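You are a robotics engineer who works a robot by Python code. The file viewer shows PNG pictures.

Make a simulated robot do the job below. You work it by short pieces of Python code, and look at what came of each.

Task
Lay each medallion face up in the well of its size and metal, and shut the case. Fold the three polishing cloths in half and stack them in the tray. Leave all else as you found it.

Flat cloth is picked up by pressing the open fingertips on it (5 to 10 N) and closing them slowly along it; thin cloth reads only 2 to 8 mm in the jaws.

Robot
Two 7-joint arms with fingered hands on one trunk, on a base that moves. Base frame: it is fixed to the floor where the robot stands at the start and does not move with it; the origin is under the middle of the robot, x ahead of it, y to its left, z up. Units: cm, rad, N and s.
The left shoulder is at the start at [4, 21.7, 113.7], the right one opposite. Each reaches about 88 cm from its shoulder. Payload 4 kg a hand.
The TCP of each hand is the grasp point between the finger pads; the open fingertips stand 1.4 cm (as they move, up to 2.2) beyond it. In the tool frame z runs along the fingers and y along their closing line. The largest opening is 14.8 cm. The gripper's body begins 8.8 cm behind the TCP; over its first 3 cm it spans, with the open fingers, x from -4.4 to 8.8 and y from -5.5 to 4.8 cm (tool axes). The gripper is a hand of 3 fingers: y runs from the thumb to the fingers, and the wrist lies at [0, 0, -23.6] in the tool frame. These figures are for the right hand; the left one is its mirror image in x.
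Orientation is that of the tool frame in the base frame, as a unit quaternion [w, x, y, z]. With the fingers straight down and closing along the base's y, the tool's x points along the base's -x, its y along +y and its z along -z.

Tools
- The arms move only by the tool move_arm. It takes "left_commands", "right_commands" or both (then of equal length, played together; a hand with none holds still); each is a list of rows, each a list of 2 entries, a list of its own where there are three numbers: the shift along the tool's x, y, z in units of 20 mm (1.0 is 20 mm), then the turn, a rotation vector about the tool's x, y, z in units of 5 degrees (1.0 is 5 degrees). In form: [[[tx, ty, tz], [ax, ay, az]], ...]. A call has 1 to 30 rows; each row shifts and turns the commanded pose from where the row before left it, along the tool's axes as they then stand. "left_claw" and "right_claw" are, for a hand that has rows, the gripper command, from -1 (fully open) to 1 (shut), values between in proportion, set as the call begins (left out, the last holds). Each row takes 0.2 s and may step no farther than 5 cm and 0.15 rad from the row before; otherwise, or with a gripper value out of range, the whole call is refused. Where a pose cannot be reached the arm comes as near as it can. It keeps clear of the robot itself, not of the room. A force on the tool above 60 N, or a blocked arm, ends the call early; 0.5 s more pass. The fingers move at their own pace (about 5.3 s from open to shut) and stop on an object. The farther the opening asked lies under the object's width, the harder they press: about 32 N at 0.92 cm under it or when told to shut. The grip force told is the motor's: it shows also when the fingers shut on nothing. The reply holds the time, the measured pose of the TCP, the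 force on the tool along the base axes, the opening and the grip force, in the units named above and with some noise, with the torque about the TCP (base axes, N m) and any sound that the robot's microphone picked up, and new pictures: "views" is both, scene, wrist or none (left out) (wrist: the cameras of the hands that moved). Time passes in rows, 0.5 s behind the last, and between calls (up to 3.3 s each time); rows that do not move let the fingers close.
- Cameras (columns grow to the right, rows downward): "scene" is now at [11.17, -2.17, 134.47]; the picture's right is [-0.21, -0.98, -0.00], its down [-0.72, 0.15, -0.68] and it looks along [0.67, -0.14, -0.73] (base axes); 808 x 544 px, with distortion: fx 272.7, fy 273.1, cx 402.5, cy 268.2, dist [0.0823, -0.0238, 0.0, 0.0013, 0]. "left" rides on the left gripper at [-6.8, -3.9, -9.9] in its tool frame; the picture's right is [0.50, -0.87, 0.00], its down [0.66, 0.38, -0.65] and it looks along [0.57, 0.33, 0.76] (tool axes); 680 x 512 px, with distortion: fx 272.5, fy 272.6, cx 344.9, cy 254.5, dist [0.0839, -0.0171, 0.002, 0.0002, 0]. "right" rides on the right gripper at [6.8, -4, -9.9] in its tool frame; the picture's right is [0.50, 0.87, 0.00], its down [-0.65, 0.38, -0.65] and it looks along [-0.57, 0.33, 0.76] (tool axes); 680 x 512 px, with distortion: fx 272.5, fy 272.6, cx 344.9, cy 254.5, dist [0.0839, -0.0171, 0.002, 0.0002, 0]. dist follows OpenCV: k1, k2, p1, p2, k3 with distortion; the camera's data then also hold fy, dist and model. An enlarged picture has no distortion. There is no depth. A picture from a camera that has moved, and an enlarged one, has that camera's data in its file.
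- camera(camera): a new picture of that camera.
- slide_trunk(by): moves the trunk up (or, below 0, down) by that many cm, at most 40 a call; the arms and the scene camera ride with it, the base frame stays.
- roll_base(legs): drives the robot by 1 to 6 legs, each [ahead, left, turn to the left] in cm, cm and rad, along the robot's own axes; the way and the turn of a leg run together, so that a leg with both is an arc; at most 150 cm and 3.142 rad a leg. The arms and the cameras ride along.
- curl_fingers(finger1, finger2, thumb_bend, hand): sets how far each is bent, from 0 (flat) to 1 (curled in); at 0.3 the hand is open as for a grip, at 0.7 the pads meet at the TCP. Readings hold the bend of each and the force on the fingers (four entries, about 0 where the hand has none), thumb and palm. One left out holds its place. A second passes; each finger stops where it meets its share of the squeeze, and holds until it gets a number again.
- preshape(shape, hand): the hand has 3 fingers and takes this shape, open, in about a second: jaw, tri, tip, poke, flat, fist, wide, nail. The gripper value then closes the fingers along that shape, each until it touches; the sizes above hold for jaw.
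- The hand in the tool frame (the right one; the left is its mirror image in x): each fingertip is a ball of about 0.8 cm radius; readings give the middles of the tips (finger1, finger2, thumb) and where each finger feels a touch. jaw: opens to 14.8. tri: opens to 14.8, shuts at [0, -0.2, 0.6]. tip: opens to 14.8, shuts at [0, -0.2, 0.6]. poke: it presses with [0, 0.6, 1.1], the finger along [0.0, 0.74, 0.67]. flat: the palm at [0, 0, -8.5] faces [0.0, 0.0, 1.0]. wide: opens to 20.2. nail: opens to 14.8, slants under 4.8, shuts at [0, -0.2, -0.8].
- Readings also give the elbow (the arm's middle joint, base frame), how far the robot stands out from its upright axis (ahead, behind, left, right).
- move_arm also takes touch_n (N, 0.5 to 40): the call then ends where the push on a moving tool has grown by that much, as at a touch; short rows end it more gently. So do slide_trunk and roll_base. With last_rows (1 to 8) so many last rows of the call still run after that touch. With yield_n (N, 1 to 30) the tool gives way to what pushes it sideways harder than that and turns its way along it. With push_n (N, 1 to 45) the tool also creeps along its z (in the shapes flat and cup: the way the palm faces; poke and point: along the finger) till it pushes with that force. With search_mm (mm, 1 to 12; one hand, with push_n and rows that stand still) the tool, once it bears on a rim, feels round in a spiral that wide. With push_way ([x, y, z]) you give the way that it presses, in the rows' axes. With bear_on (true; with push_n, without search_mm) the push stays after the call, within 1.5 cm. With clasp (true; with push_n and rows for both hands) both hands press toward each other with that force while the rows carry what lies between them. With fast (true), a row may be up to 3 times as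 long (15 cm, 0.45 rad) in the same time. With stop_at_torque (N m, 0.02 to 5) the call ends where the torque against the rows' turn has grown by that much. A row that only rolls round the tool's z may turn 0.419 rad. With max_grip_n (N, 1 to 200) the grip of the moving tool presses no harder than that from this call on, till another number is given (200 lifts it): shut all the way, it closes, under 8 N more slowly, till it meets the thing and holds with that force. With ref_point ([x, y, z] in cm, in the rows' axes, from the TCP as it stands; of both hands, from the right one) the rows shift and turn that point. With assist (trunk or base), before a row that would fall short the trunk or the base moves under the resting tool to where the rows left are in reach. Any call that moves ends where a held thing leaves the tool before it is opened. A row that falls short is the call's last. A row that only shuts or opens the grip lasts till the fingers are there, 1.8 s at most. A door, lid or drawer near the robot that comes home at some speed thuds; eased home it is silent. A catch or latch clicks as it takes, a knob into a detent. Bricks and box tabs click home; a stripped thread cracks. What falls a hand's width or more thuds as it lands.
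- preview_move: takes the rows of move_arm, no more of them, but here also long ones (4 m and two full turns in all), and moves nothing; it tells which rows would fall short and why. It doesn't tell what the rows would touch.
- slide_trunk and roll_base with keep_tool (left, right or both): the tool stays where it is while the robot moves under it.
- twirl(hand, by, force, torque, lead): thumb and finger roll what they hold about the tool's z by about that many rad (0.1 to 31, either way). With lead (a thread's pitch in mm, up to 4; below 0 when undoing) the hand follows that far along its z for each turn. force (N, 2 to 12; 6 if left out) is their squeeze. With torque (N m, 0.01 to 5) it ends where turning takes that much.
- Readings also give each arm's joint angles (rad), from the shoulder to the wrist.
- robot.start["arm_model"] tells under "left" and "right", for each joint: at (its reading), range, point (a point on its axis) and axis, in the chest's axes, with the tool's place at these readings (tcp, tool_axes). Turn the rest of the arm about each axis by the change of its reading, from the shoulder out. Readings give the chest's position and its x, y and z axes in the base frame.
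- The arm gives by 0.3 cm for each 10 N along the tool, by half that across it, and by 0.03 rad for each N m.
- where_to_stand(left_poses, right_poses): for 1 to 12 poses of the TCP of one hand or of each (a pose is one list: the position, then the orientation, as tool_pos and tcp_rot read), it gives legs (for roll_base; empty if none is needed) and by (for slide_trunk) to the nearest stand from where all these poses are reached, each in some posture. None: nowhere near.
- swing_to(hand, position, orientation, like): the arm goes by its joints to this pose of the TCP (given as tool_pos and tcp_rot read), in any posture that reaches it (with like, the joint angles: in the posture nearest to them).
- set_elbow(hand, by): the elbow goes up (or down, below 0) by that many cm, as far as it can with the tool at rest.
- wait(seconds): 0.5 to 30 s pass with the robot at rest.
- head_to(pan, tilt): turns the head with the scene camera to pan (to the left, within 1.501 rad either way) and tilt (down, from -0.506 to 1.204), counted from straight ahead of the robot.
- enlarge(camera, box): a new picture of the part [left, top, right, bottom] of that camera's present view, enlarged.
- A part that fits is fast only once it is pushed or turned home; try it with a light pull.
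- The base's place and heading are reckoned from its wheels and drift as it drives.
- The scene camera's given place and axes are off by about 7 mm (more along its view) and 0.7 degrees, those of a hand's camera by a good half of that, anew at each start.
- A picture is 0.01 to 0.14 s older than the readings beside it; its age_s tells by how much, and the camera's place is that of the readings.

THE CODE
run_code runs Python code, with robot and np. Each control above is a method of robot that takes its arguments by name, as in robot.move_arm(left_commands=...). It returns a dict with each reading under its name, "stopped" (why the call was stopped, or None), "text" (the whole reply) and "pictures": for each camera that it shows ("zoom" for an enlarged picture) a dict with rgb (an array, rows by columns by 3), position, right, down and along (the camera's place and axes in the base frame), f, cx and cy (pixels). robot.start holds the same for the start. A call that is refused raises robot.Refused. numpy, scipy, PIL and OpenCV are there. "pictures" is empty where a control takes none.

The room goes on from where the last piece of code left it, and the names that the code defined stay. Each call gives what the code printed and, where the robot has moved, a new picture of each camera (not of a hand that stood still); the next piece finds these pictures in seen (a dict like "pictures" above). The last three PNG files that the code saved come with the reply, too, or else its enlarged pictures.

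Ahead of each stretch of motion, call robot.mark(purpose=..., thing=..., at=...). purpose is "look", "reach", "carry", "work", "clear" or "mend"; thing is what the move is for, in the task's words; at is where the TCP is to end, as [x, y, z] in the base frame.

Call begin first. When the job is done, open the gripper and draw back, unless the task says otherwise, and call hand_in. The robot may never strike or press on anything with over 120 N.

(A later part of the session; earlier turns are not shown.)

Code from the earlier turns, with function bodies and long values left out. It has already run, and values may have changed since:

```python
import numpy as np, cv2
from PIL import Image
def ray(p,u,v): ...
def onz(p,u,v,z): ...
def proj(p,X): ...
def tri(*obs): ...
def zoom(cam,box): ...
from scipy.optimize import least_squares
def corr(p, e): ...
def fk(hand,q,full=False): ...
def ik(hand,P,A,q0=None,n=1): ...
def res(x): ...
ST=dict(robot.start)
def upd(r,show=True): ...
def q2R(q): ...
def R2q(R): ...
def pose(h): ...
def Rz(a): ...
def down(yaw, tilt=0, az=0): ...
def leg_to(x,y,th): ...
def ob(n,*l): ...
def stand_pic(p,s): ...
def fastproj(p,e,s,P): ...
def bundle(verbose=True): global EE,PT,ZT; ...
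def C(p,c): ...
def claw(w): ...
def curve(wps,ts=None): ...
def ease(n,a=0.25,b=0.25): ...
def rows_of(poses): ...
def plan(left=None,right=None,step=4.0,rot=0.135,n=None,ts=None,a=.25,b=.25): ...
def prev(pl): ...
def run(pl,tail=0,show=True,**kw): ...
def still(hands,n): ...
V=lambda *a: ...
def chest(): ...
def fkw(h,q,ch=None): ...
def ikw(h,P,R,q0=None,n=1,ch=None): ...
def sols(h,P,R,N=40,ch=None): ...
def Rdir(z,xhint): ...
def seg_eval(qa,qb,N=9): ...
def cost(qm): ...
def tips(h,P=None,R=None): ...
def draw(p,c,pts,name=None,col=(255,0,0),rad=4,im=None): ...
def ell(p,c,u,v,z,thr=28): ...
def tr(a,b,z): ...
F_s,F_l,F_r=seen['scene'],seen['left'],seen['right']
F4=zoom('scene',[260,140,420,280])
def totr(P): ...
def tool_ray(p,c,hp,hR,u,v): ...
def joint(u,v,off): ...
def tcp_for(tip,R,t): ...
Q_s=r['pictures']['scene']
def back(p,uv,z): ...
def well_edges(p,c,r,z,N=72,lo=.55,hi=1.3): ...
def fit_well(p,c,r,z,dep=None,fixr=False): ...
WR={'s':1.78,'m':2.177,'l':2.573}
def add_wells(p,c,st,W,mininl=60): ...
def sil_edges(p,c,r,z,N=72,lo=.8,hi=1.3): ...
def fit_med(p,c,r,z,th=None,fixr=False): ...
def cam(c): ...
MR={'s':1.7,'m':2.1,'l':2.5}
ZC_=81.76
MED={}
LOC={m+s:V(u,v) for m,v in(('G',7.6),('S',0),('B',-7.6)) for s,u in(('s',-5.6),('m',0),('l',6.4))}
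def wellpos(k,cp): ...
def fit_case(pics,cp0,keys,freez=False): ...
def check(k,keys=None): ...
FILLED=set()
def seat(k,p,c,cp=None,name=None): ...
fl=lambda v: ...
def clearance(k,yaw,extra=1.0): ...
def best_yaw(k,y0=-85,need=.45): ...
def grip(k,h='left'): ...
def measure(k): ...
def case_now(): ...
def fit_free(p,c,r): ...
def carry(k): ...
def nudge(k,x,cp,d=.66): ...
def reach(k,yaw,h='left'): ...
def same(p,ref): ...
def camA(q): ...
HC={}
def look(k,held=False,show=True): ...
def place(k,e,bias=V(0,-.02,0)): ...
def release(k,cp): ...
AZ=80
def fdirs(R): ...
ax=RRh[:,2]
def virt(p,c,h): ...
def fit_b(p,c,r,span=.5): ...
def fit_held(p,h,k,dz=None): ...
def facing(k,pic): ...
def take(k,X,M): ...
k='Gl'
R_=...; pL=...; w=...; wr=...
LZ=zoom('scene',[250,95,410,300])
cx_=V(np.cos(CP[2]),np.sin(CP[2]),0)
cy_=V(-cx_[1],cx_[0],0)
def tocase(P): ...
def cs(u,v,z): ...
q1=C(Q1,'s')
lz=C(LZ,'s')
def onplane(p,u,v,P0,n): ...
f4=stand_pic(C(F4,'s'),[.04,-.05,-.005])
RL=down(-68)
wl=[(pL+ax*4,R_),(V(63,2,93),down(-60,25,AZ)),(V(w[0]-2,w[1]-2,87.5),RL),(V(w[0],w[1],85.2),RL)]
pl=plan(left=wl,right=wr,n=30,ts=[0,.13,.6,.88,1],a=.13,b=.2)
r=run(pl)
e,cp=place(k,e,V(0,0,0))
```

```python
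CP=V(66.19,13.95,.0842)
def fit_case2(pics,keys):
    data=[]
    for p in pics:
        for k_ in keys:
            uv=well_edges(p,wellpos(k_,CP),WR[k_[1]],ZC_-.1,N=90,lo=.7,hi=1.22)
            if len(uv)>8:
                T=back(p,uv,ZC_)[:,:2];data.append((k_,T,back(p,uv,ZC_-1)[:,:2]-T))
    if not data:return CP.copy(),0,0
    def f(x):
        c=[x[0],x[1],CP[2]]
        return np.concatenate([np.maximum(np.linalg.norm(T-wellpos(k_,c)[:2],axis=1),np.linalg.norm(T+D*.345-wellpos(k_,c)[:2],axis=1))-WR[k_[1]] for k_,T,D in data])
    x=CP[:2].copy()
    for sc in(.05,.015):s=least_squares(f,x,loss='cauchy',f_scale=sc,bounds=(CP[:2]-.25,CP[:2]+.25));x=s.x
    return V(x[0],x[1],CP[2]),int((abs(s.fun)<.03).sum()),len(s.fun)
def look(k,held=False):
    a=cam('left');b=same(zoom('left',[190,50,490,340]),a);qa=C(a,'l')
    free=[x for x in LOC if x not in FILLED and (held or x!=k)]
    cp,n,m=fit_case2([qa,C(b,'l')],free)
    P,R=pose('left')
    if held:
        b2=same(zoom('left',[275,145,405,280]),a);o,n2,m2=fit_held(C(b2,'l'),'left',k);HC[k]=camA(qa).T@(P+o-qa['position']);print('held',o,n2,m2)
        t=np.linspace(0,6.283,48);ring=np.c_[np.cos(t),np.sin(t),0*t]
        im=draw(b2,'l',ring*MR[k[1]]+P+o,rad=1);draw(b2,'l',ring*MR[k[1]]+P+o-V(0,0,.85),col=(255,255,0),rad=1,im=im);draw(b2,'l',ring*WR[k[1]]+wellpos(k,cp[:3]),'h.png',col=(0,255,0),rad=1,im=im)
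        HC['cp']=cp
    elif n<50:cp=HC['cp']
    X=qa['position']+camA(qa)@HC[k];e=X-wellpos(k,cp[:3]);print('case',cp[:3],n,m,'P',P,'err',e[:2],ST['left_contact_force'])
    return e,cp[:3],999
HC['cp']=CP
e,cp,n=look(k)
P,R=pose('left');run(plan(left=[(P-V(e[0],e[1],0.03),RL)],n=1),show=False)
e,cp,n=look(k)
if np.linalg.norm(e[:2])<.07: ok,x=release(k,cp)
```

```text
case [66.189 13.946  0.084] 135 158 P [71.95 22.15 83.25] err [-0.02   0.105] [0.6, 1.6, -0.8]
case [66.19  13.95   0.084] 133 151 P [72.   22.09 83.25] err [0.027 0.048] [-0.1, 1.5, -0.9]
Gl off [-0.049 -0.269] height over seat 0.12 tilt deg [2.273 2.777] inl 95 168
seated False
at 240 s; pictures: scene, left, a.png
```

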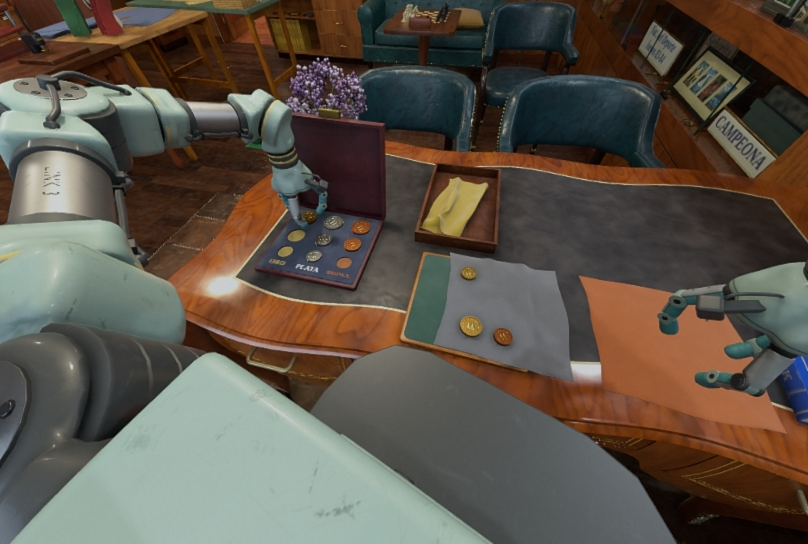

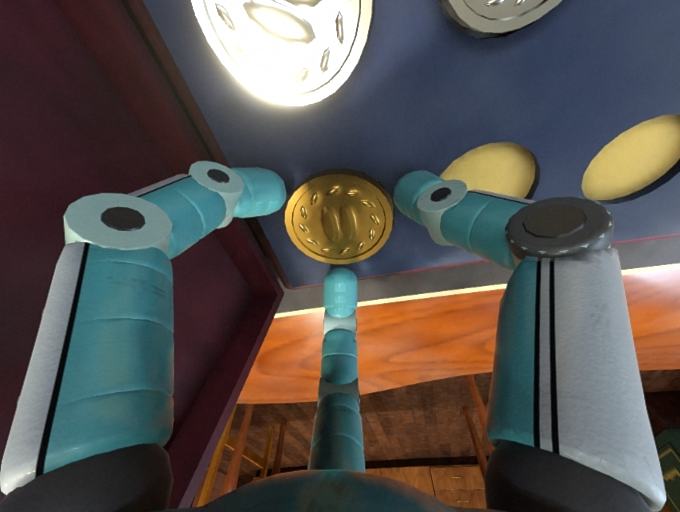

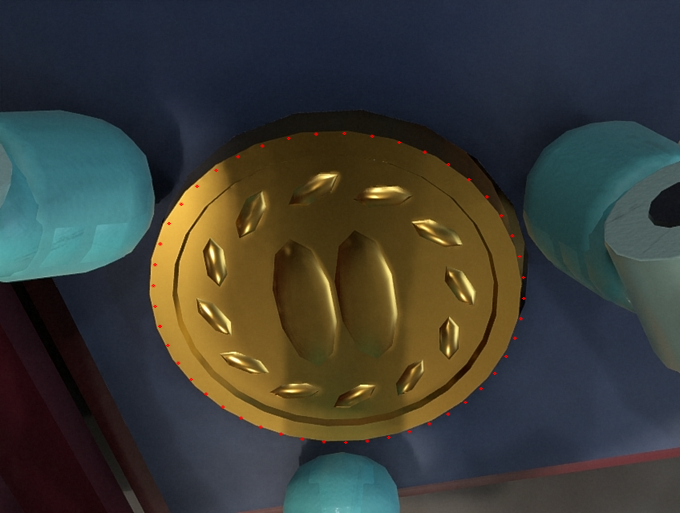

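```python
za=zoom('left',[278,150,402,278]);zb=zoom('scene',[285,195,350,240])
q=C(za,'l');w=wellpos('Gl',cp);z=ZC_-.345+.85
uv=sil_edges(q,w,2.5,z,N=120,lo=.9,hi=1.2);T=back(q,uv,z)[:,:2]-w[:2]
import matplotlib;matplotlib.use('Agg');import matplotlib.pyplot as plt
plt.figure(figsize=(8,4));plt.plot(np.degrees(np.arctan2(T[:,1],T[:,0])),np.linalg.norm(T,axis=1),'.');plt.grid();plt.savefig('c.png');plt.close()
Image.fromarray(np.clip(255*(za['rgb']/255.)**.55,0,255).astype('uint8')).save('a.png');Image.fromarray(zb['rgb']).save('b.png')
print(q['position']-w)
```

```text
Traceback (most recent call last):
  File "code99", line 5, in <module>
    import matplotlib;matplotlib.use('Agg');import matplotlib.pyplot as plt
    ^^^^^^^^^^^^^^^^^
ModuleNotFoundError: No module named 'matplotlib'
at 240 s; pictures: 327_zoom.png, 328_zoom.png
```

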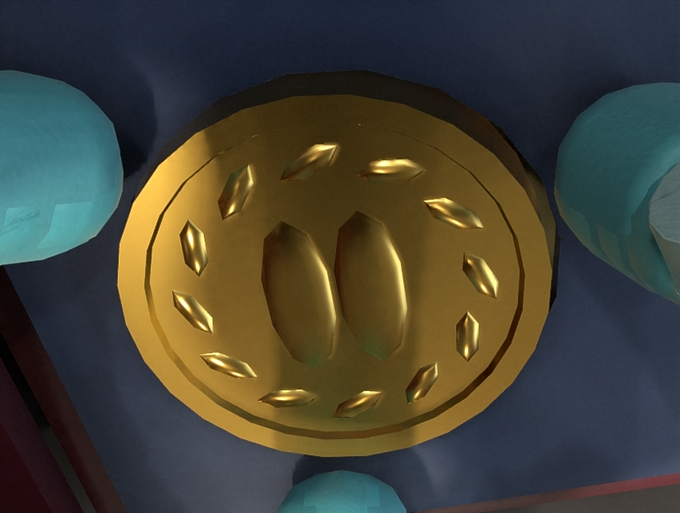

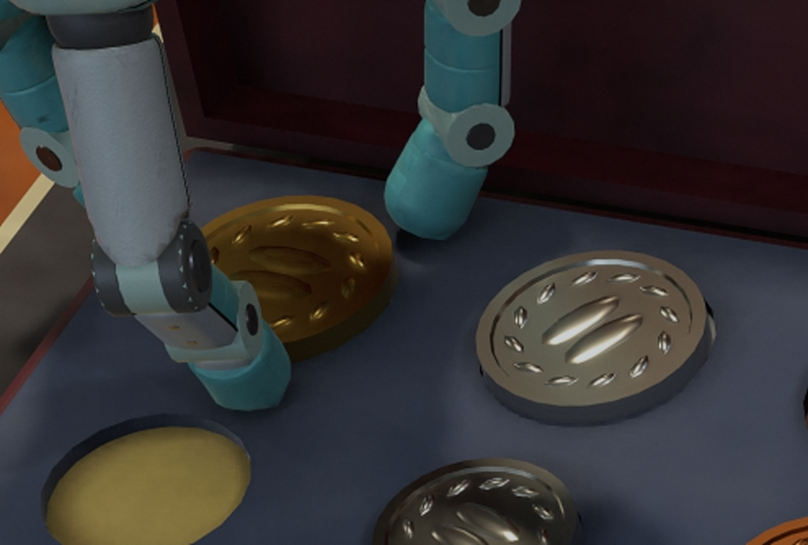

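```python
ang=np.degrees(np.arctan2(T[:,1],T[:,0]));rad=np.linalg.norm(T,axis=1)
for a0 in range(-180,180,20):print(a0,np.round(np.sort(rad[(ang>=a0)&(ang<a0+6)]),2))
print(q['position']-w)
t=np.linspace(0,6.283,60);ring=np.c_[np.cos(t),np.sin(t),0*t]
f=fit_well(C(zb,'s'),wellpos('Gm',CP),WR['m'],ZC_,dep=.345,fixr=True);d=V(*(f['c']-wellpos('Gm',CP)[:2]),0);print(d)
im=np.ascontiguousarray(np.clip(255*(zb['rgb']/255.)**.6,0,255).astype('uint8'))
for kk in('Gl','Sl'):
    draw(zb,'s',ring*2.5+wellpos(kk,CP)+d+V(0,0,.505),rad=1,im=im);draw(zb,'s',ring*2.57+wellpos(kk,CP)+d,'b.png',rad=1,col=(0,255,0),im=im)
im=np.ascontiguousarray(np.clip(255*(za['rgb']/255.)**.6,0,255).astype('uint8'))
draw(za,'l',ring*2.5+w+V(0,0,.505),rad=1,im=im);draw(za,'l',ring*2.57+w,'a.png',rad=1,col=(0,255,0),im=im);
```

```text
-180 [2.47 2.54 2.56 2.91]
-160 [2.63 2.71 2.74 2.78]
-140 [2.69 2.72 2.73 2.75]
-120 [2.5  2.51 2.52 2.77 2.78]
-100 [2.52 2.53 2.77 2.78]
-80 [2.54 2.55 2.73 2.74]
-60 [2.54]
-40 [2.56 2.56 2.7  2.72]
-20 [2.54 2.55]
0 [2.54 2.55]
20 [2.52 2.53]
40 [2.5  2.51]
60 [2.49 2.49]
80 [2.46 2.47 2.72 2.72]
100 [2.46 2.46]
120 [2.44 2.45 2.45]
140 [2.45 2.45]
160 [2.44 2.45]
[-1.235 -7.224 11.115]
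[-0.032 -0.015  0.   ]
at 240 s; pictures: b.png, a.png
```

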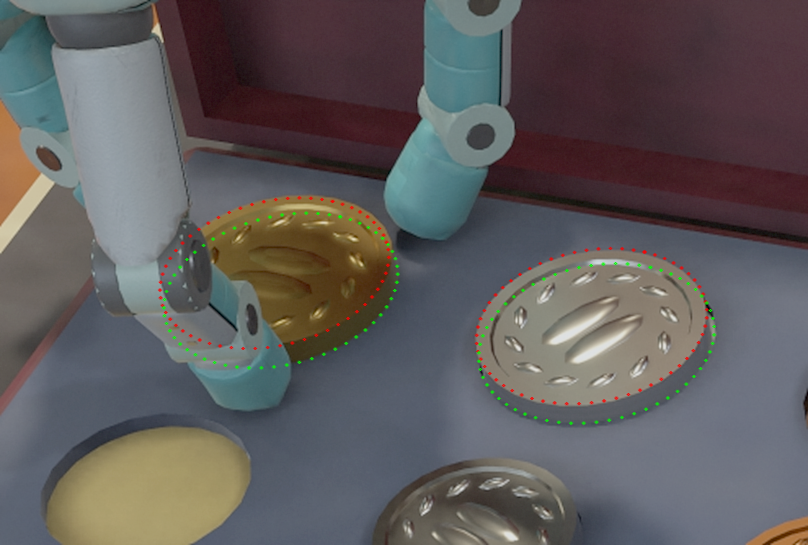

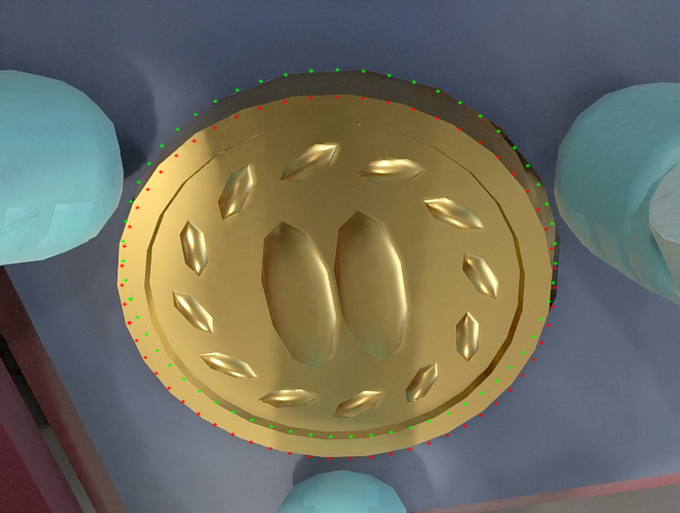

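```python
FILLED.add('Gl');MED.pop('Gl',None)
seat_free=seat
def seat(k,p,c,cp=None,name=None):
    q=C(p,c);w=wellpos(k,CP if cp is None else cp);r=MR[k[1]];z=ZC_-.345+.85
    uv=sil_edges(q,w,r,z,N=120,lo=.9,hi=1.13);T=back(q,uv,z)[:,:2]
    s=least_squares(lambda x:np.linalg.norm(T-x[:2],axis=1)-r-x[2],[w[0],w[1],0],loss='cauchy',f_scale=.015,bounds=([w[0]-.12,w[1]-.12,-.012],[w[0]+.12,w[1]+.12,.012]))
    inl=abs(s.fun)<.02;a=np.arctan2(*(T[inl]-s.x[:2]).T[::-1]);cov=len(set((a/(np.pi/12)//1).astype(int)))
    print(k,'flat fit off',s.x[:2]-w[:2],'inl',inl.sum(),len(uv),'sectors',cov,'/24')
    x=seat_free(k,p,c,cp,name)
    return V(s.x[0],s.x[1],0,0,0) if cov>=21 and inl.sum()>=85 else x
U2=zoom('scene',[430,250,540,360])
for j in MED:
    u=proj(C(U2,'s'),MED[j])[0];best=None
    for dx in(-.4,0,.4):
        for dy in(-.4,0,.4):
            f=fit_med(C(U2,'s'),MED[j]+V(dx,dy,0),MR[j[1]],MED[j][2],th=.85,fixr=True)
            if best is None or f['inl']>best['inl']:best=f
    print(j,best['c']-MED[j][:2],best['inl']);MED[j][:2]=best['c']+V(.04,0)
def grip2(k,h='left'):
    run(still([h],1),show=False,push_n=4.5)
    run(still([h],4),show=False,push_n=4,max_grip_n=10,**{h+'_claw':claw(2*MR[k[1]]-.8)})
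    print('grip',pose(h)[0],ST[h+'_width'],ST[h+'_grasp_force'],ST[h+'_finger forces'],ST[h+'_contact_force'])
    return ST[h+'_grasp_force']>5 and ST[h+'_width']>2*MR[k[1]]-.42
GH=0.5
k='Gm';y=best_yaw(k,-68);print(y,clearance(k,y))
if reach(k,y) and grip2(k) and carry(k):e,cp,n=look(k,True)
```

```text
Gm [-0.139  0.247] 78
Gs [-0.697 -0.029] 74
Bs [0.031 0.331] 98
-68 2.1962868359482366
at [-0.152 -0.118  0.6  ] [0.2, 0.7, 1.2] None
grip [ 54.11 -25.48  82.72] 3.9 10.1 [8.4, 8.8, 0.0, 0.0, 7.4, 0.0] [1.0, 1.4, 2.7]
hover [65.74 21.6  84.98] 3.9 [8.6, 8.8, 0.0, 0.0, 7.7, 0.1] None
held [ 0.063  0.119 -0.606] 117 226
case [66.187 13.972  0.084] 200 302 P [65.74 21.6  84.98] err [0.256 0.174] [-0.7, 0.5, -1.5]
at 255 s; pictures: scene, left, h.png
```

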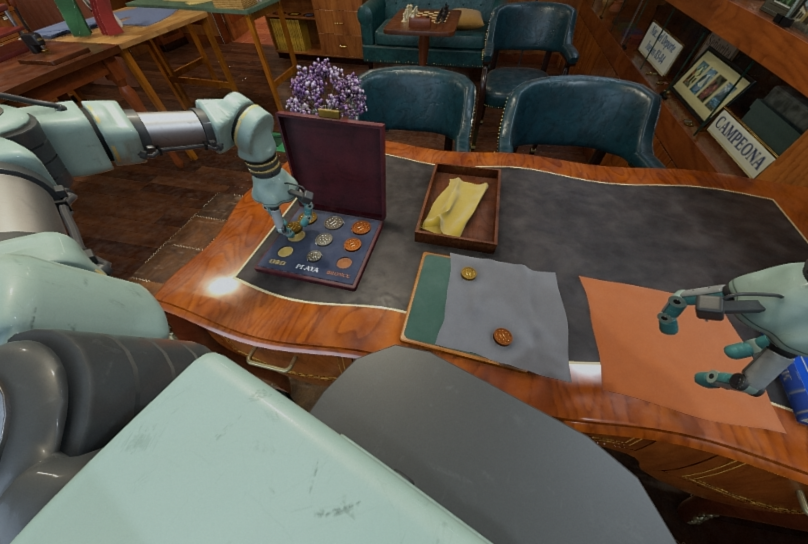

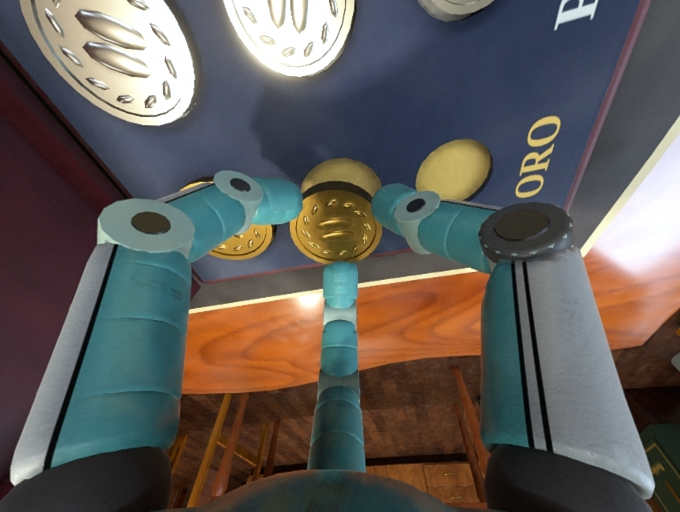

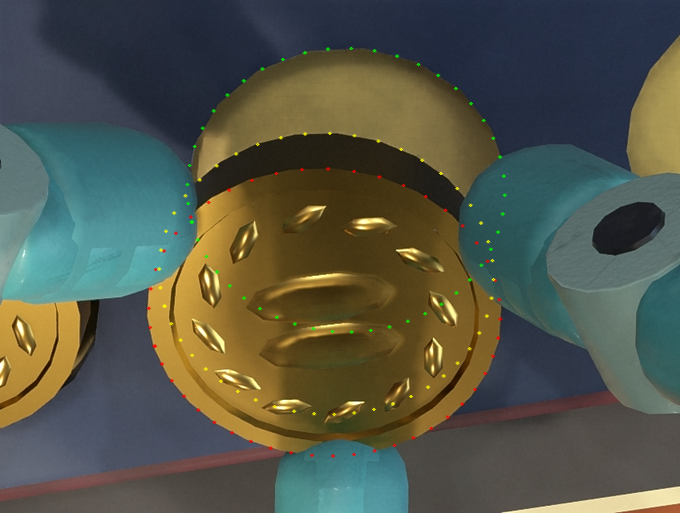

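```python
def remeasure(j):
    u=proj(C(Q_s,'s'),MED[j])[0];U=zoom('scene',[u[0]-36,u[1]-26,u[0]+36,u[1]+26]);best=None
    for dx in(-.4,0,.4):
        for dy in(-.4,0,.4):
            f=fit_med(C(U,'s'),MED[j]+V(dx,dy,0),MR[j[1]],MED[j][2],th=.85,fixr=True)
            if best is None or f['inl']>best['inl']:best=f
    print(j,'moved',best['c']+V(.04,0)-MED[j][:2],best['inl'])
    if best['inl']>55:MED[j][:2]=best['c']+V(.04,0)
e,cp=place(k,e,V(0,0,0))
ok=False
if np.linalg.norm(e[:2])<.075: ok,x=release(k,cp)
if ok:
    k='Gs';remeasure(k)
    if reach(k,-68) and grip2(k) and carry(k):e,cp,n=look(k,True)
```

```text
case [66.199 13.956  0.084] 85 109 P [65.46 21.48 83.28] err [-0.033  0.047] [0.0, 1.5, -1.3]
Gm flat fit off [-0.111  0.029] inl 112 162 sectors 23 /24
Gm off [-0.115  0.012] height over seat 0.03 tilt deg [-0.014 -0.131] inl 112 162
seated True
Gs moved [-0.015 -0.019] 91
at [-0.166 -0.156  0.6  ] [0.5, 1.0, 3.1] None
grip [ 66.98 -22.81  82.73] 2.94 10.5 [9.4, 9.0, 0.1, 0.1, 9.0, 0.0] [-0.4, 0.9, 3.1]
at 265 s; pictures: scene, left, a.png
```

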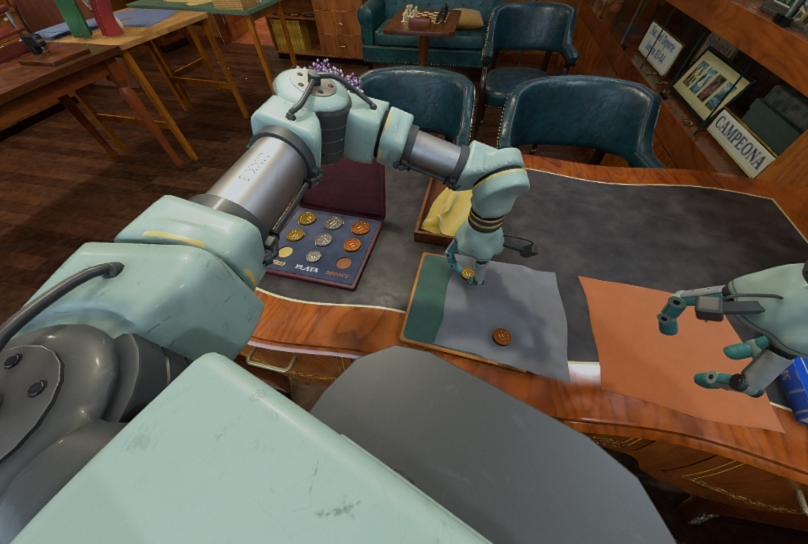

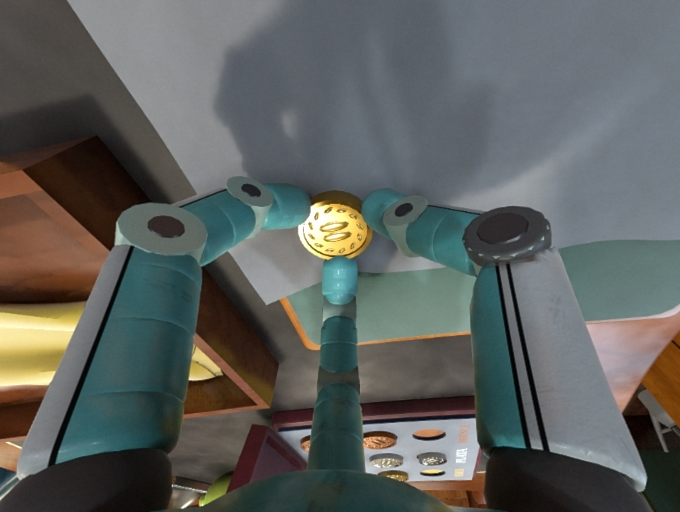

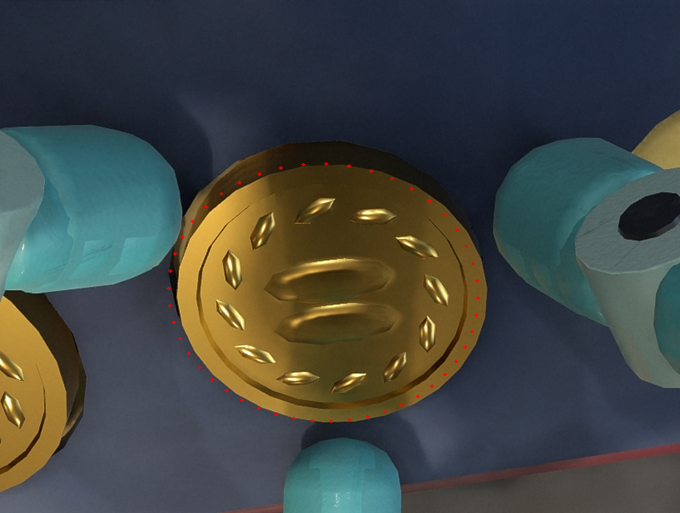

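```python
b2=zoom('left',[275,145,405,280]);print(fit_held(C(b2,'l'),'left',k),ST['left_fingertips'])
```

```text
(array([ 0.108,  0.127, -0.543]), 108, 226) [[-2.05, 1.17, 0.58], [2.0, 1.24, 0.53], [0.02, -2.01, 0.44]]
at 265 s; pictures: 350_zoom.png
```

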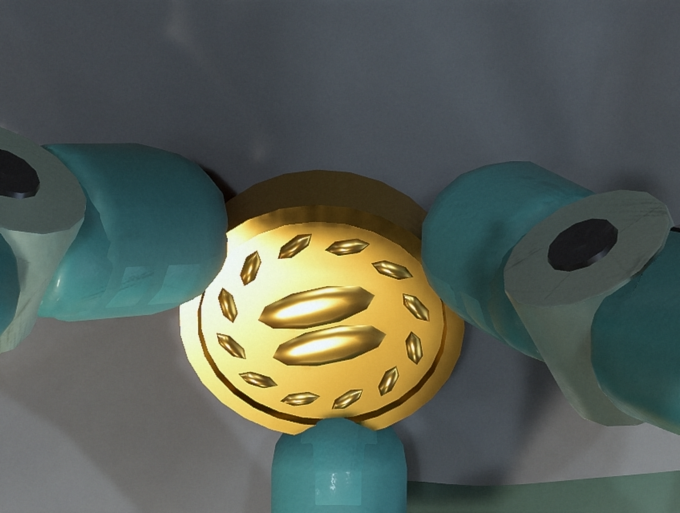

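```python
OFF0=V(.08,.1,0)
if carry(k):e,cp,n=look(k,True)
```

```text
hover [60.07 21.17 85.04] 2.94 [9.4, 9.1, 0.0, 0.1, 8.9, 0.0] None
held [ 0.1    0.15  -0.578] 106 204
case [66.181 14.005  0.084] 84 129 P [60.07 21.17 85.04] err [0.209 0.213] [-0.2, 1.0, -0.8]
at 270 s; pictures: scene, left, h.png
```

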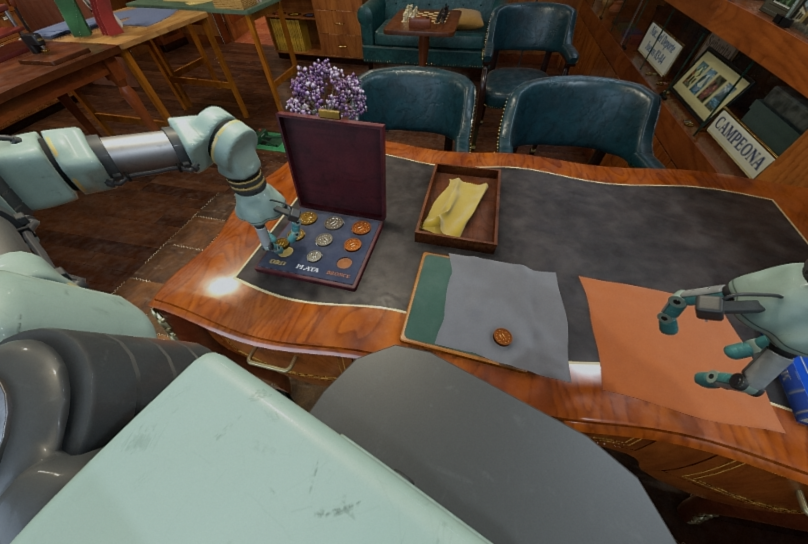

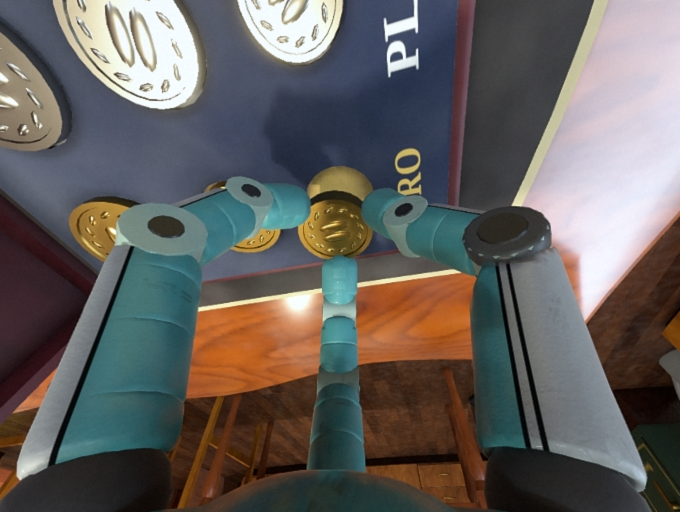

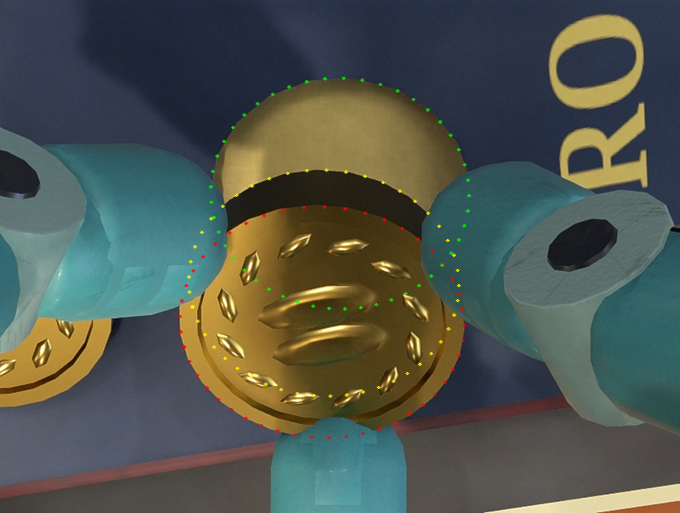

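```python
e,cp=place(k,e,V(.03,0,0))
ok=False
if np.linalg.norm(e[:2])<.075: ok,x=release(k,cp)
def grip2(k,h='left'):
    run(still([h],1),show=False,push_n=4.5)
    run(still([h],4),show=False,push_n=4,max_grip_n=10,**{h+'_claw':claw(2*MR[k[1]]-.8)})
    b2=zoom('left',[275,145,405,280]);o,n,m=fit_held(C(b2,'l'),'left',k)
    print('grip',pose(h)[0],ST[h+'_width'],ST[h+'_grasp_force'],ST[h+'_finger forces'],o,n)
    return ST[h+'_grasp_force']>5 and o[2]>-.63
if ok:
    k='Bs';remeasure(k);OFF0=V(0,.06,0)
    if reach(k,-68) and grip2(k) and carry(k):e,cp,n=look(k,True)
```

```text
case [66.181 14.005  0.084] 0 0 P [59.87 20.99 83.28] err [0.011 0.02 ] [0.1, 0.5, 0.5]
Gs flat fit off [0.004 0.032] inl 117 133 sectors 24 /24
Gs off [-0.001  0.01 ] height over seat 0.03 tilt deg [ 0.006 -0.118] inl 117 133
seated True
Bs moved [-0.048  0.054] 90
at [-0.052 -0.222  0.57 ] [-0.5, 0.4, 4.6] None
grip [ 54.03 -31.57  82.74] 2.94 10.3 [8.9, 8.9, 0.0, 0.1, 8.7, 0.0] [ 0.046  0.092 -0.605] 119
hover [61.21  6.05 85.07] 2.94 [9.2, 9.2, 0.0, 0.0, 8.9, 0.1] None
held [ 0.051  0.101 -0.605] 107 227
case [66.145 14.048  0.084] 67 105 P [61.21  6.05 85.07] err [0.057 0.147] [-0.1, 1.4, -1.5]
at 287 s; pictures: scene, left, a.png, h.png
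```

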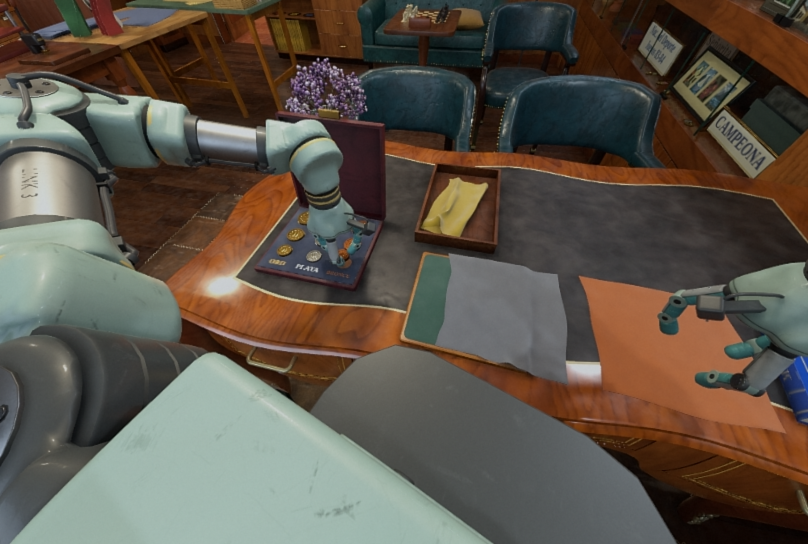

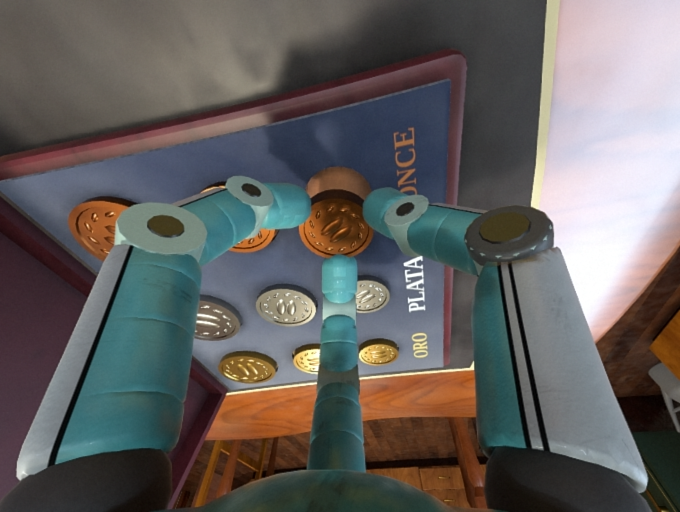

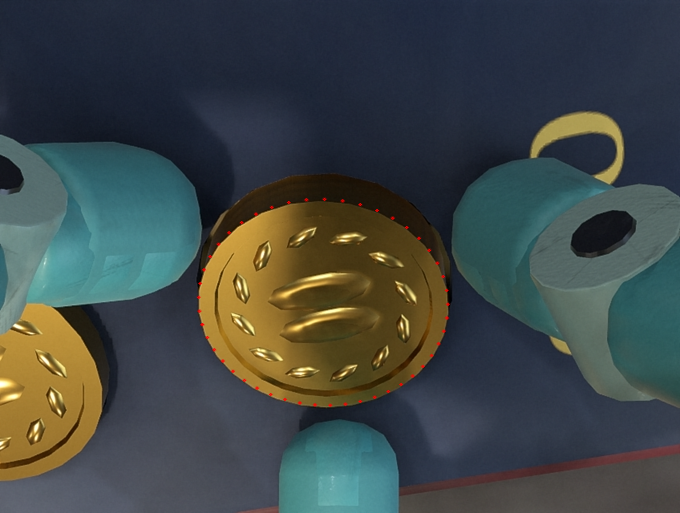

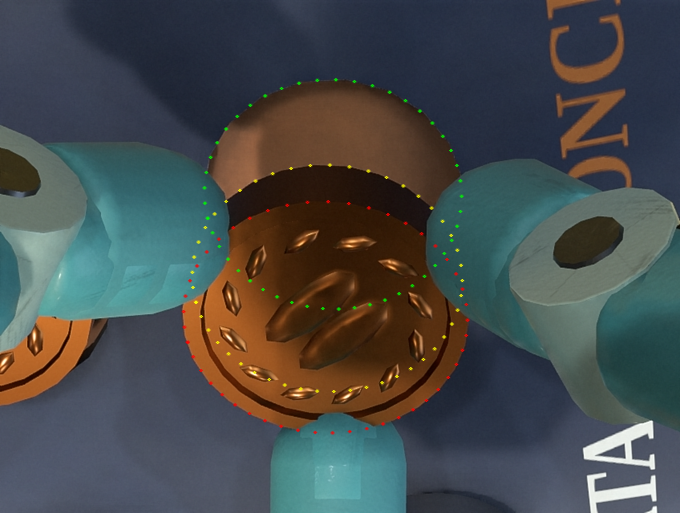

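```python
e,cp=place(k,e,V(.02,-.01,0))
ok=False
if np.linalg.norm(e[:2])<.075: ok,x=release(k,cp)
```

```text
case [66.145 14.048  0.084] 0 0 P [61.17  5.85 83.28] err [ 0.021 -0.054] [0.2, 1.0, 1.2]
Bs flat fit off [-0.034 -0.12 ] inl 119 127 sectors 24 /24
Bs off [-0.04  -0.151] height over seat 0.04 tilt deg [ 0.133 -0.112] inl 119 127
seated True
at 290 s; pictures: scene, left, a.png
```

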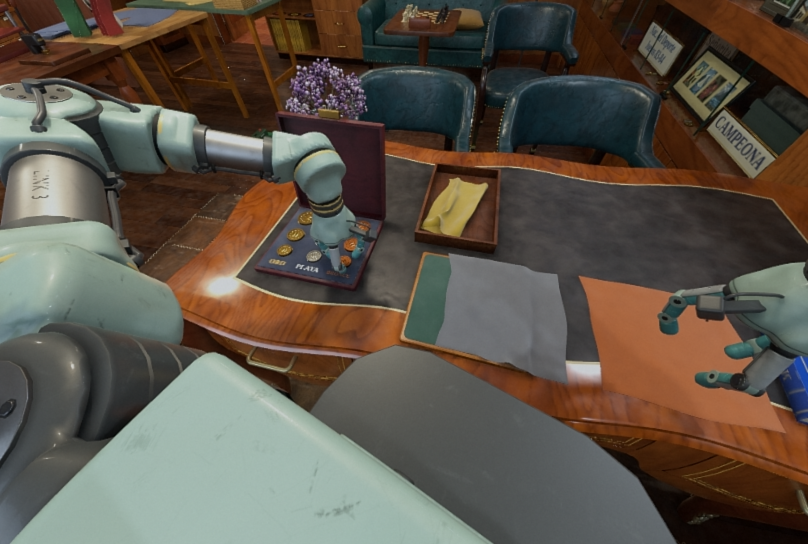

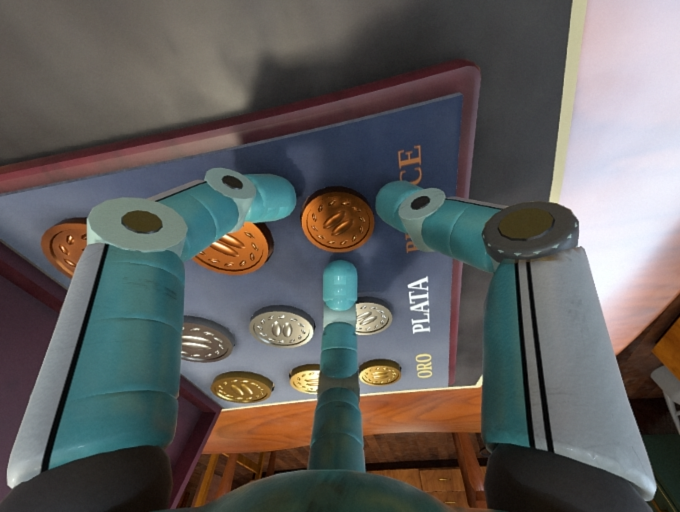

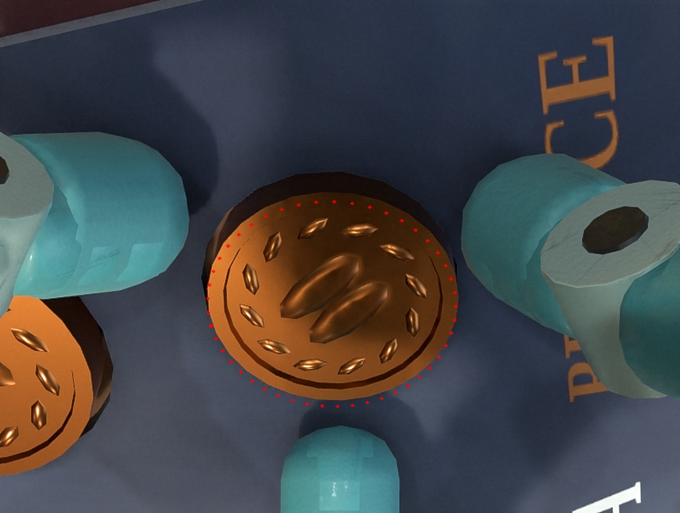

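```python
HU,HZ=10.85,81.55
def lidpt(phi,s,n):
    a=np.radians(phi);return V(HU-s*np.cos(a)+n*np.sin(a),HZ+s*np.sin(a)+n*np.cos(a))
def tolid(phi,p):
    a=np.radians(phi);d=np.asarray(p)-V(HU,HZ);return np.stack([-d[...,0]*np.cos(a)+d[...,1]*np.sin(a),d[...,0]*np.sin(a)+d[...,1]*np.cos(a)],-1)
BOX=[(21.9,22.7,0,2.2),(0,22.7,1.6,2.2),(22.7,24.2,1.3,1.9)]
def dist_lid(phi,pts):
    q=tolid(phi,pts);return min(np.hypot(np.maximum(np.maximum(a-q[:,0],q[:,0]-b),0),np.maximum(np.maximum(c-q[:,1],q[:,1]-d),0)).min() for a,b,c,d in BOX)
def finger(w):
    f=lambda ys:np.interp(w,[0,4.64,14.8],ys)
    J=np.array([[w/2+.8,.6],[f([2.74,4.55,7.63]),f([-1.36,-1.4,-1.98])],[f([4.12,5.55,6.52]),f([-4.15,-4.41,-4.96])],[3.6,-9.6]])
    return np.concatenate([np.linspace(J[i],J[i+1],8) for i in range(3)])
WO=6.0
def hand2d(phi,s,n,tau):
    t=np.radians(tau);zt=V(np.sin(t),-np.cos(t));et=V(-np.cos(t),-np.sin(t));F=finger(WO)
    tcp=lidpt(phi,s,n)-F[0,0]*et-F[0,1]*zt
    return tcp,tcp+F[:,:1]*et+F[:,1:]*zt,tcp-.5*F[:,:1]*et+F[:,1:]*zt
KEY=[(101.3,19.8,-1.9,6),(92,20.4,-1.6,10),(80,21.2,-1.2,16),(60,22.0,-.9,25),(40,22.5,-.7,32),(20,23.0,-.3,37),(8,23.35,0.1,40),(2,23.65,.2,41),(-1,24.2,.2,41)]
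for kf in KEY:
    tcp,th,re=hand2d(*kf);ph=np.arange(kf[0]-12,kf[0]+12,.1)
    ok=[p for p in ph if dist_lid(p,th)>.92 and dist_lid(p,re)>.92]
    runs=np.split(np.array(ok),np.where(np.diff(ok)>.15)[0]+1)
    print(kf,'tcp',tcp,'tip',th[0],'lowest',round(th[:,1].min()-1,2),[(round(r_[0],1),round(r_[-1],1)) for r_ in runs if len(r_)])
azc=np.degrees(CP[2])
def lidpose(kf):
    tcp,_,_=hand2d(*kf);return cs(tcp[0],0,tcp[1]),down(azc-90,kf[3],azc+180)
p,R=pose('left');P0,R0l=lidpose(KEY[0]);up=-R0l[:,2]
pre=[(p+V(0,0,3),R),(cs(-2,-3,102),down(-75,5,185)),(P0+up*6.5-cx_*4,R0l),(P0+up*4.5,R0l)]
pl=plan(left=pre+[lidpose(kf) for kf in KEY],n=30,a=.01,b=.01);r=prev(pl)
q=np.array(ST['left_joint angles'])
for kf in KEY:
    e_,q=ikw('left',*lidpose(kf),q);print(round(e_,2),q,fkw('left',q)[2][[3,5]].ravel())
```

```text
(101.3, 19.8, -1.9, 6) tcp [ 16.583 102.332] tip [ 12.867 101.338] lowest 100.34 [(np.float64(94.4), np.float64(102.2)), (np.float64(113.1), np.float64(113.2))]
(92, 20.4, -1.6, 10) tcp [ 13.601 103.244] tip [  9.963 101.993] lowest 100.99 [(np.float64(87.7), np.float64(94.2))]
(80, 21.2, -1.2, 16) tcp [  9.474 103.844] tip [  5.987 102.22 ] lowest 101.22 [(np.float64(78.5), np.float64(83.5))]
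(60, 22.0, -0.9, 25) tcp [  2.261 102.302] tip [ -0.929 100.153] lowest 99.15 [(np.float64(48.0), np.float64(48.8)), (np.float64(60.1), np.float64(64.3))]
(40, 22.5, -0.7, 32) tcp [-3.931 97.999] tip [-6.836 95.476] lowest 94.48 [(np.float64(28.0), np.float64(30.2)), (np.float64(40.6), np.float64(44.3))]
(20, 23.0, -0.3, 37) tcp [-8.192 91.901] tip [-10.866  89.135] lowest 88.13 [(np.float64(8.0), np.float64(11.4)), (np.float64(21.5), np.float64(23.8))]
(8, 23.35, 0.1, 40) tcp [-9.734 87.801] tip [-12.259  84.899] lowest 83.9 [(np.float64(-4.0), np.float64(0.8)), (np.float64(9.9), np.float64(11.5))]
(2, 23.65, 0.2, 41) tcp [-10.304  85.521] tip [-12.779  82.575] lowest 81.58 [(np.float64(-10.0), np.float64(-4.4)), (np.float64(2.1), np.float64(4.8))]
(-1, 24.2, 0.2, 41) tcp [-10.876  84.273] tip [-13.35   81.328] lowest 80.33 [(np.float64(-13.0), np.float64(-7.3)), (np.float64(-1.2), np.float64(1.1))]
30 rows: left hand would fall short: row 11, 12, 13, 14, 23, 24, 25, 26, 27, 28, 29, 30 (row 11: joint 3, 7 at its end (1 is at the shoulder); short by 2.6 cm and 0.035 rad; the last pose is in reach with the trunk moved by 5.0 cm; with assist the robot looks for a place from which the rows are in reach)
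left fingertips at the last pose, as now bent (base frame): [[57.0, 10.6, 84.6], [56.5, 15.8, 84.6], [53.6, 12.9, 81.9]]
4.12 [ 2.288  0.83  -2.536  1.272 -1.579  1.392 -2.972] [ 48.918  18.824 128.218  75.793  12.238 124.378]
2.4 [ 2.372  0.899 -2.536  1.385 -1.629  1.422 -2.972] [ 46.643  20.973 128.621  73.228  12.954 125.567]
0.08 [ 2.493  1.017 -2.536  1.556 -1.715  1.463 -2.972] [ 43.094  24.302 128.011  69.07   14.139 126.473]
0.0 [ 2.704  1.318 -2.536  2.022 -2.099  1.58  -2.729] [ 36.434  30.33  121.726  58.496  13.305 123.668]
0.0 [ 2.689  1.645 -2.434  2.37  -2.477  1.812 -2.712] [ 31.739  32.802 111.309  49.805  12.57  117.992]
1.71 [ 1.822  1.77  -1.861  2.483 -2.551  1.461 -2.512] [ 25.998  33.633 111.029  45.654  13.784 111.278]
2.66 [ 0.515  1.847 -1.052  2.483 -2.832  0.925 -1.908] [ 27.565  32.859 120.167  43.685  14.881 106.119]
2.59 [ 1.882  1.873 -2.255  2.483 -2.832  1.168 -2.339] [ 22.34   33.464 108.497  42.461  14.83  103.174]
2.54 [ 2.337  2.104 -2.527  2.483 -2.832  1.386 -2.71 ] [ 18.864  30.775  99.353  41.673  14.833 101.802]
at 290 s; pictures: scene
```

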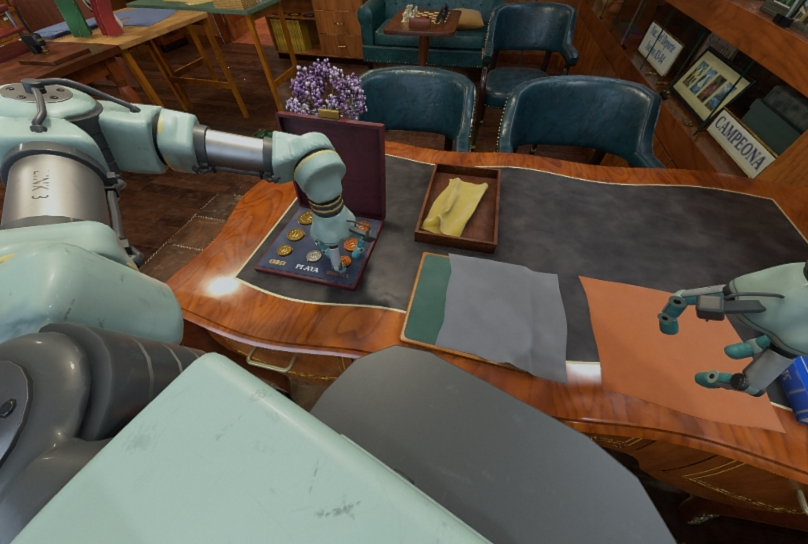

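```python
fs=stand_pic(C(F_s,'s'),[.04,-.05,-.005]);fl_=stand_pic(C(F_l,'l'),[.04,-.05,-.005]);qs_=C(Q_s,'s')
X_,e_=tri((fs,311,143),(qs_,327,92),(fl_,255,415));print('bouquet centre',X_,tocase(X_),e_,'radius',np.linalg.norm(X_-fs['position'])*40/273*.85)
for a,b in[((138,78),(291,35)),((455,57),(497,33)),((435,97),(474,58)),((323,47),(389,18))]:
    X_,e_=tri((f4,*a),(lz,*b));print(tocase(X_),e_)
def hand2d(phi,s,n,tau):
    t=np.radians(tau);zt=V(np.sin(t),-np.cos(t));et=V(-np.cos(t),-np.sin(t));F=finger(WO)
    tcp=lidpt(phi,s,n)-F[0,0]*et-F[0,1]*zt
    return tcp,tcp+F[:,:1]*et+F[:,1:]*zt,tcp-.5*F[:,:1]*et+F[:,1:]*zt
WO=7.0
KEY=[(101.3,19.0,-2.0,14),(92,19.8,-1.7,15),(80,20.9,-1.3,17),(60,22.0,-.9,21),(40,22.5,-.7,25),(20,23.0,-.3,28),(8,23.35,0.1,30),(2,23.65,.2,31),(-.6,24.2,.3,31)]
for kf in KEY:
    tcp,th,re=hand2d(*kf);ph=np.arange(kf[0]-6,kf[0]+10,.1)
    ok=[p for p in ph if dist_lid(p,th)>.92 and dist_lid(p,re)>.92]
    runs=np.split(np.array(ok),np.where(np.diff(ok)>.15)[0]+1)
    print(kf,'tcp',tcp,'tip',th[0],'lowest',round(th[:,1].min()-1,2),[(float(round(r_[0],1)),float(round(r_[-1],1))) for r_ in runs if len(r_)])
def lidpose(kf):
    tcp,_,_=hand2d(*kf);return cs(tcp[0],0,tcp[1]),down(azc+30,kf[3],azc+180)
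p,R=pose('left');P0,R0l=lidpose(KEY[0]);up=-R0l[:,2];print('camera',tocase(P0+R0l@V(-8.5,-5,-10)))
pre=[(p+V(0,0,3),R),(cs(-4,-3,100),down(-15,6,185)),(P0+up*7.5-cx_*4,R0l),(P0+up*5.5,R0l)]
pl=plan(left=pre+[lidpose(kf) for kf in KEY],n=30,a=.01,b=.01);r=prev(pl)
```

```text
bouquet centre [104.036  28.883  99.925] [38.994 11.698 99.925] [0.33, 0.74, 0.41] radius 11.271747354294885
[36.016 23.732 96.042] [0.07, 0.07]
[39.042  0.287 96.792] [0.16, 0.16]
[32.364  0.508 96.98 ] [0.16, 0.16]
[ 25.305   5.229 103.365] [0.11, 0.11]
(101.3, 19.0, -2.0, 14) tcp [ 16.639 102.196] tip [ 12.612 100.574] lowest 99.57 [(95.3, 102.2)]
(92, 19.8, -1.7, 15) tcp [ 13.84 103.09] tip [  9.842 101.397] lowest 100.4 [(86.2, 95.2)]
(80, 20.9, -1.3, 17) tcp [  9.877 103.738] tip [  5.941 101.907] lowest 100.91 [(77.9, 85.1)]
(60, 22.0, -0.9, 21) tcp [  2.87  102.254] tip [ -0.929 100.153] lowest 99.15 [(60.1, 66.3)]
(40, 22.5, -0.7, 25) tcp [-3.192 97.838] tip [-6.836 95.476] lowest 94.48 [(40.6, 45.8)]
(20, 23.0, -0.3, 28) tcp [-7.351 91.683] tip [-10.866  89.135] lowest 88.13 [(21.5, 24.1)]
(8, 23.35, 0.1, 30) tcp [-8.835 87.568] tip [-12.259  84.899] lowest 83.9 [(9.9, 10.9)]
(2, 23.65, 0.2, 31) tcp [-9.402 85.304] tip [-12.779  82.575] lowest 81.58 [(2.8, 3.8)]
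(-0.6, 24.2, 0.3, 31) tcp [-9.975 84.326] tip [-13.352  81.597] lowest 80.6 [(-6.6, -6.6), (-0.3, 0.7)]
camera [ 23.788  -0.081 114.285]
30 rows: every row is in reach
left fingertips at the last pose, as now bent (base frame): [[57.5, 15.9, 84.4], [54.0, 12.9, 82.1], [57.8, 11.0, 84.3]]
at 290 s; pictures: scene
```

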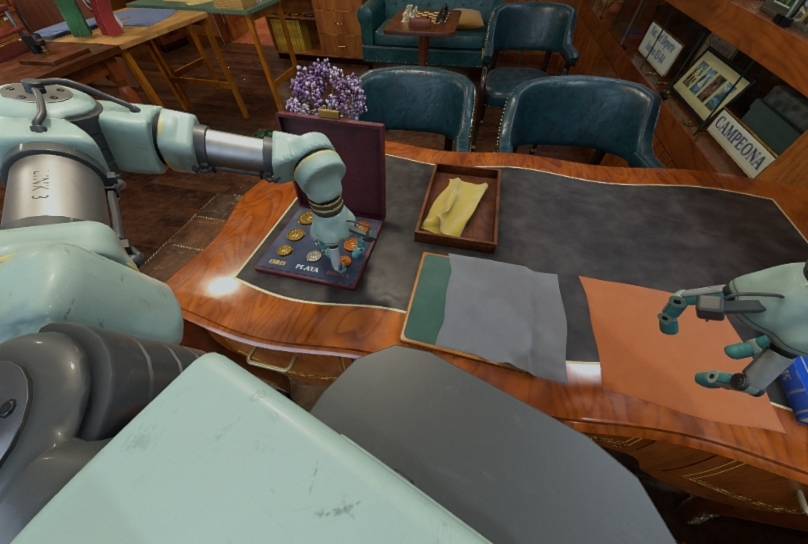

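```python
WO=7.4
KEY=[(101.3,19.0,-2.2,14),(92,19.8,-1.8,15),(80,20.9,-1.3,17),(60,22.0,-.9,21),(40,22.5,-.7,26),(20,23.0,-.3,30),(8,23.35,0.1,32),(2,23.65,.2,33),(-.6,24.2,.3,33)]
p,R=pose('left');P0,R0l=lidpose(KEY[0]);up=-R0l[:,2]
pre=[(p+V(0,0,3),R),(cs(-3,-3,100),down(-15,6,185)),(P0+up*7-cx_*4.5,R0l),(P0+up*5.5,R0l)]
r=prev(plan(left=pre+[lidpose(kf) for kf in KEY],n=30,a=.01,b=.01))
if 'every row' in r['text']:
    robot.mark(purpose='reach',thing='lid of the case',at=fl(P0))
    pl=plan(left=pre,step=3.4,rot=.145,a=.2,b=.22);key='left_commands'
    r=run({key:pl[key][:3]},show=False)
    r=run({key:pl[key][3:]},left_claw=claw(WO))
    W1_=zoom('scene',[250,195,395,300]);W2_=zoom('left',[200,60,480,340])
```

```text
30 rows: left hand would fall short: row 30 (row 30: joint 4 at its end (1 is at the shoulder); short by 3.2 cm and 0.017 rad; the last pose is in reach with the trunk moved by 5.0 cm; with assist the robot looks for a place from which the rows are in reach)
left fingertips at the last pose, as now bent (base frame): [[57.6, 15.9, 84.7], [54.1, 12.9, 82.3], [57.9, 11.0, 84.6]]
at 290 s; pictures: scene
```

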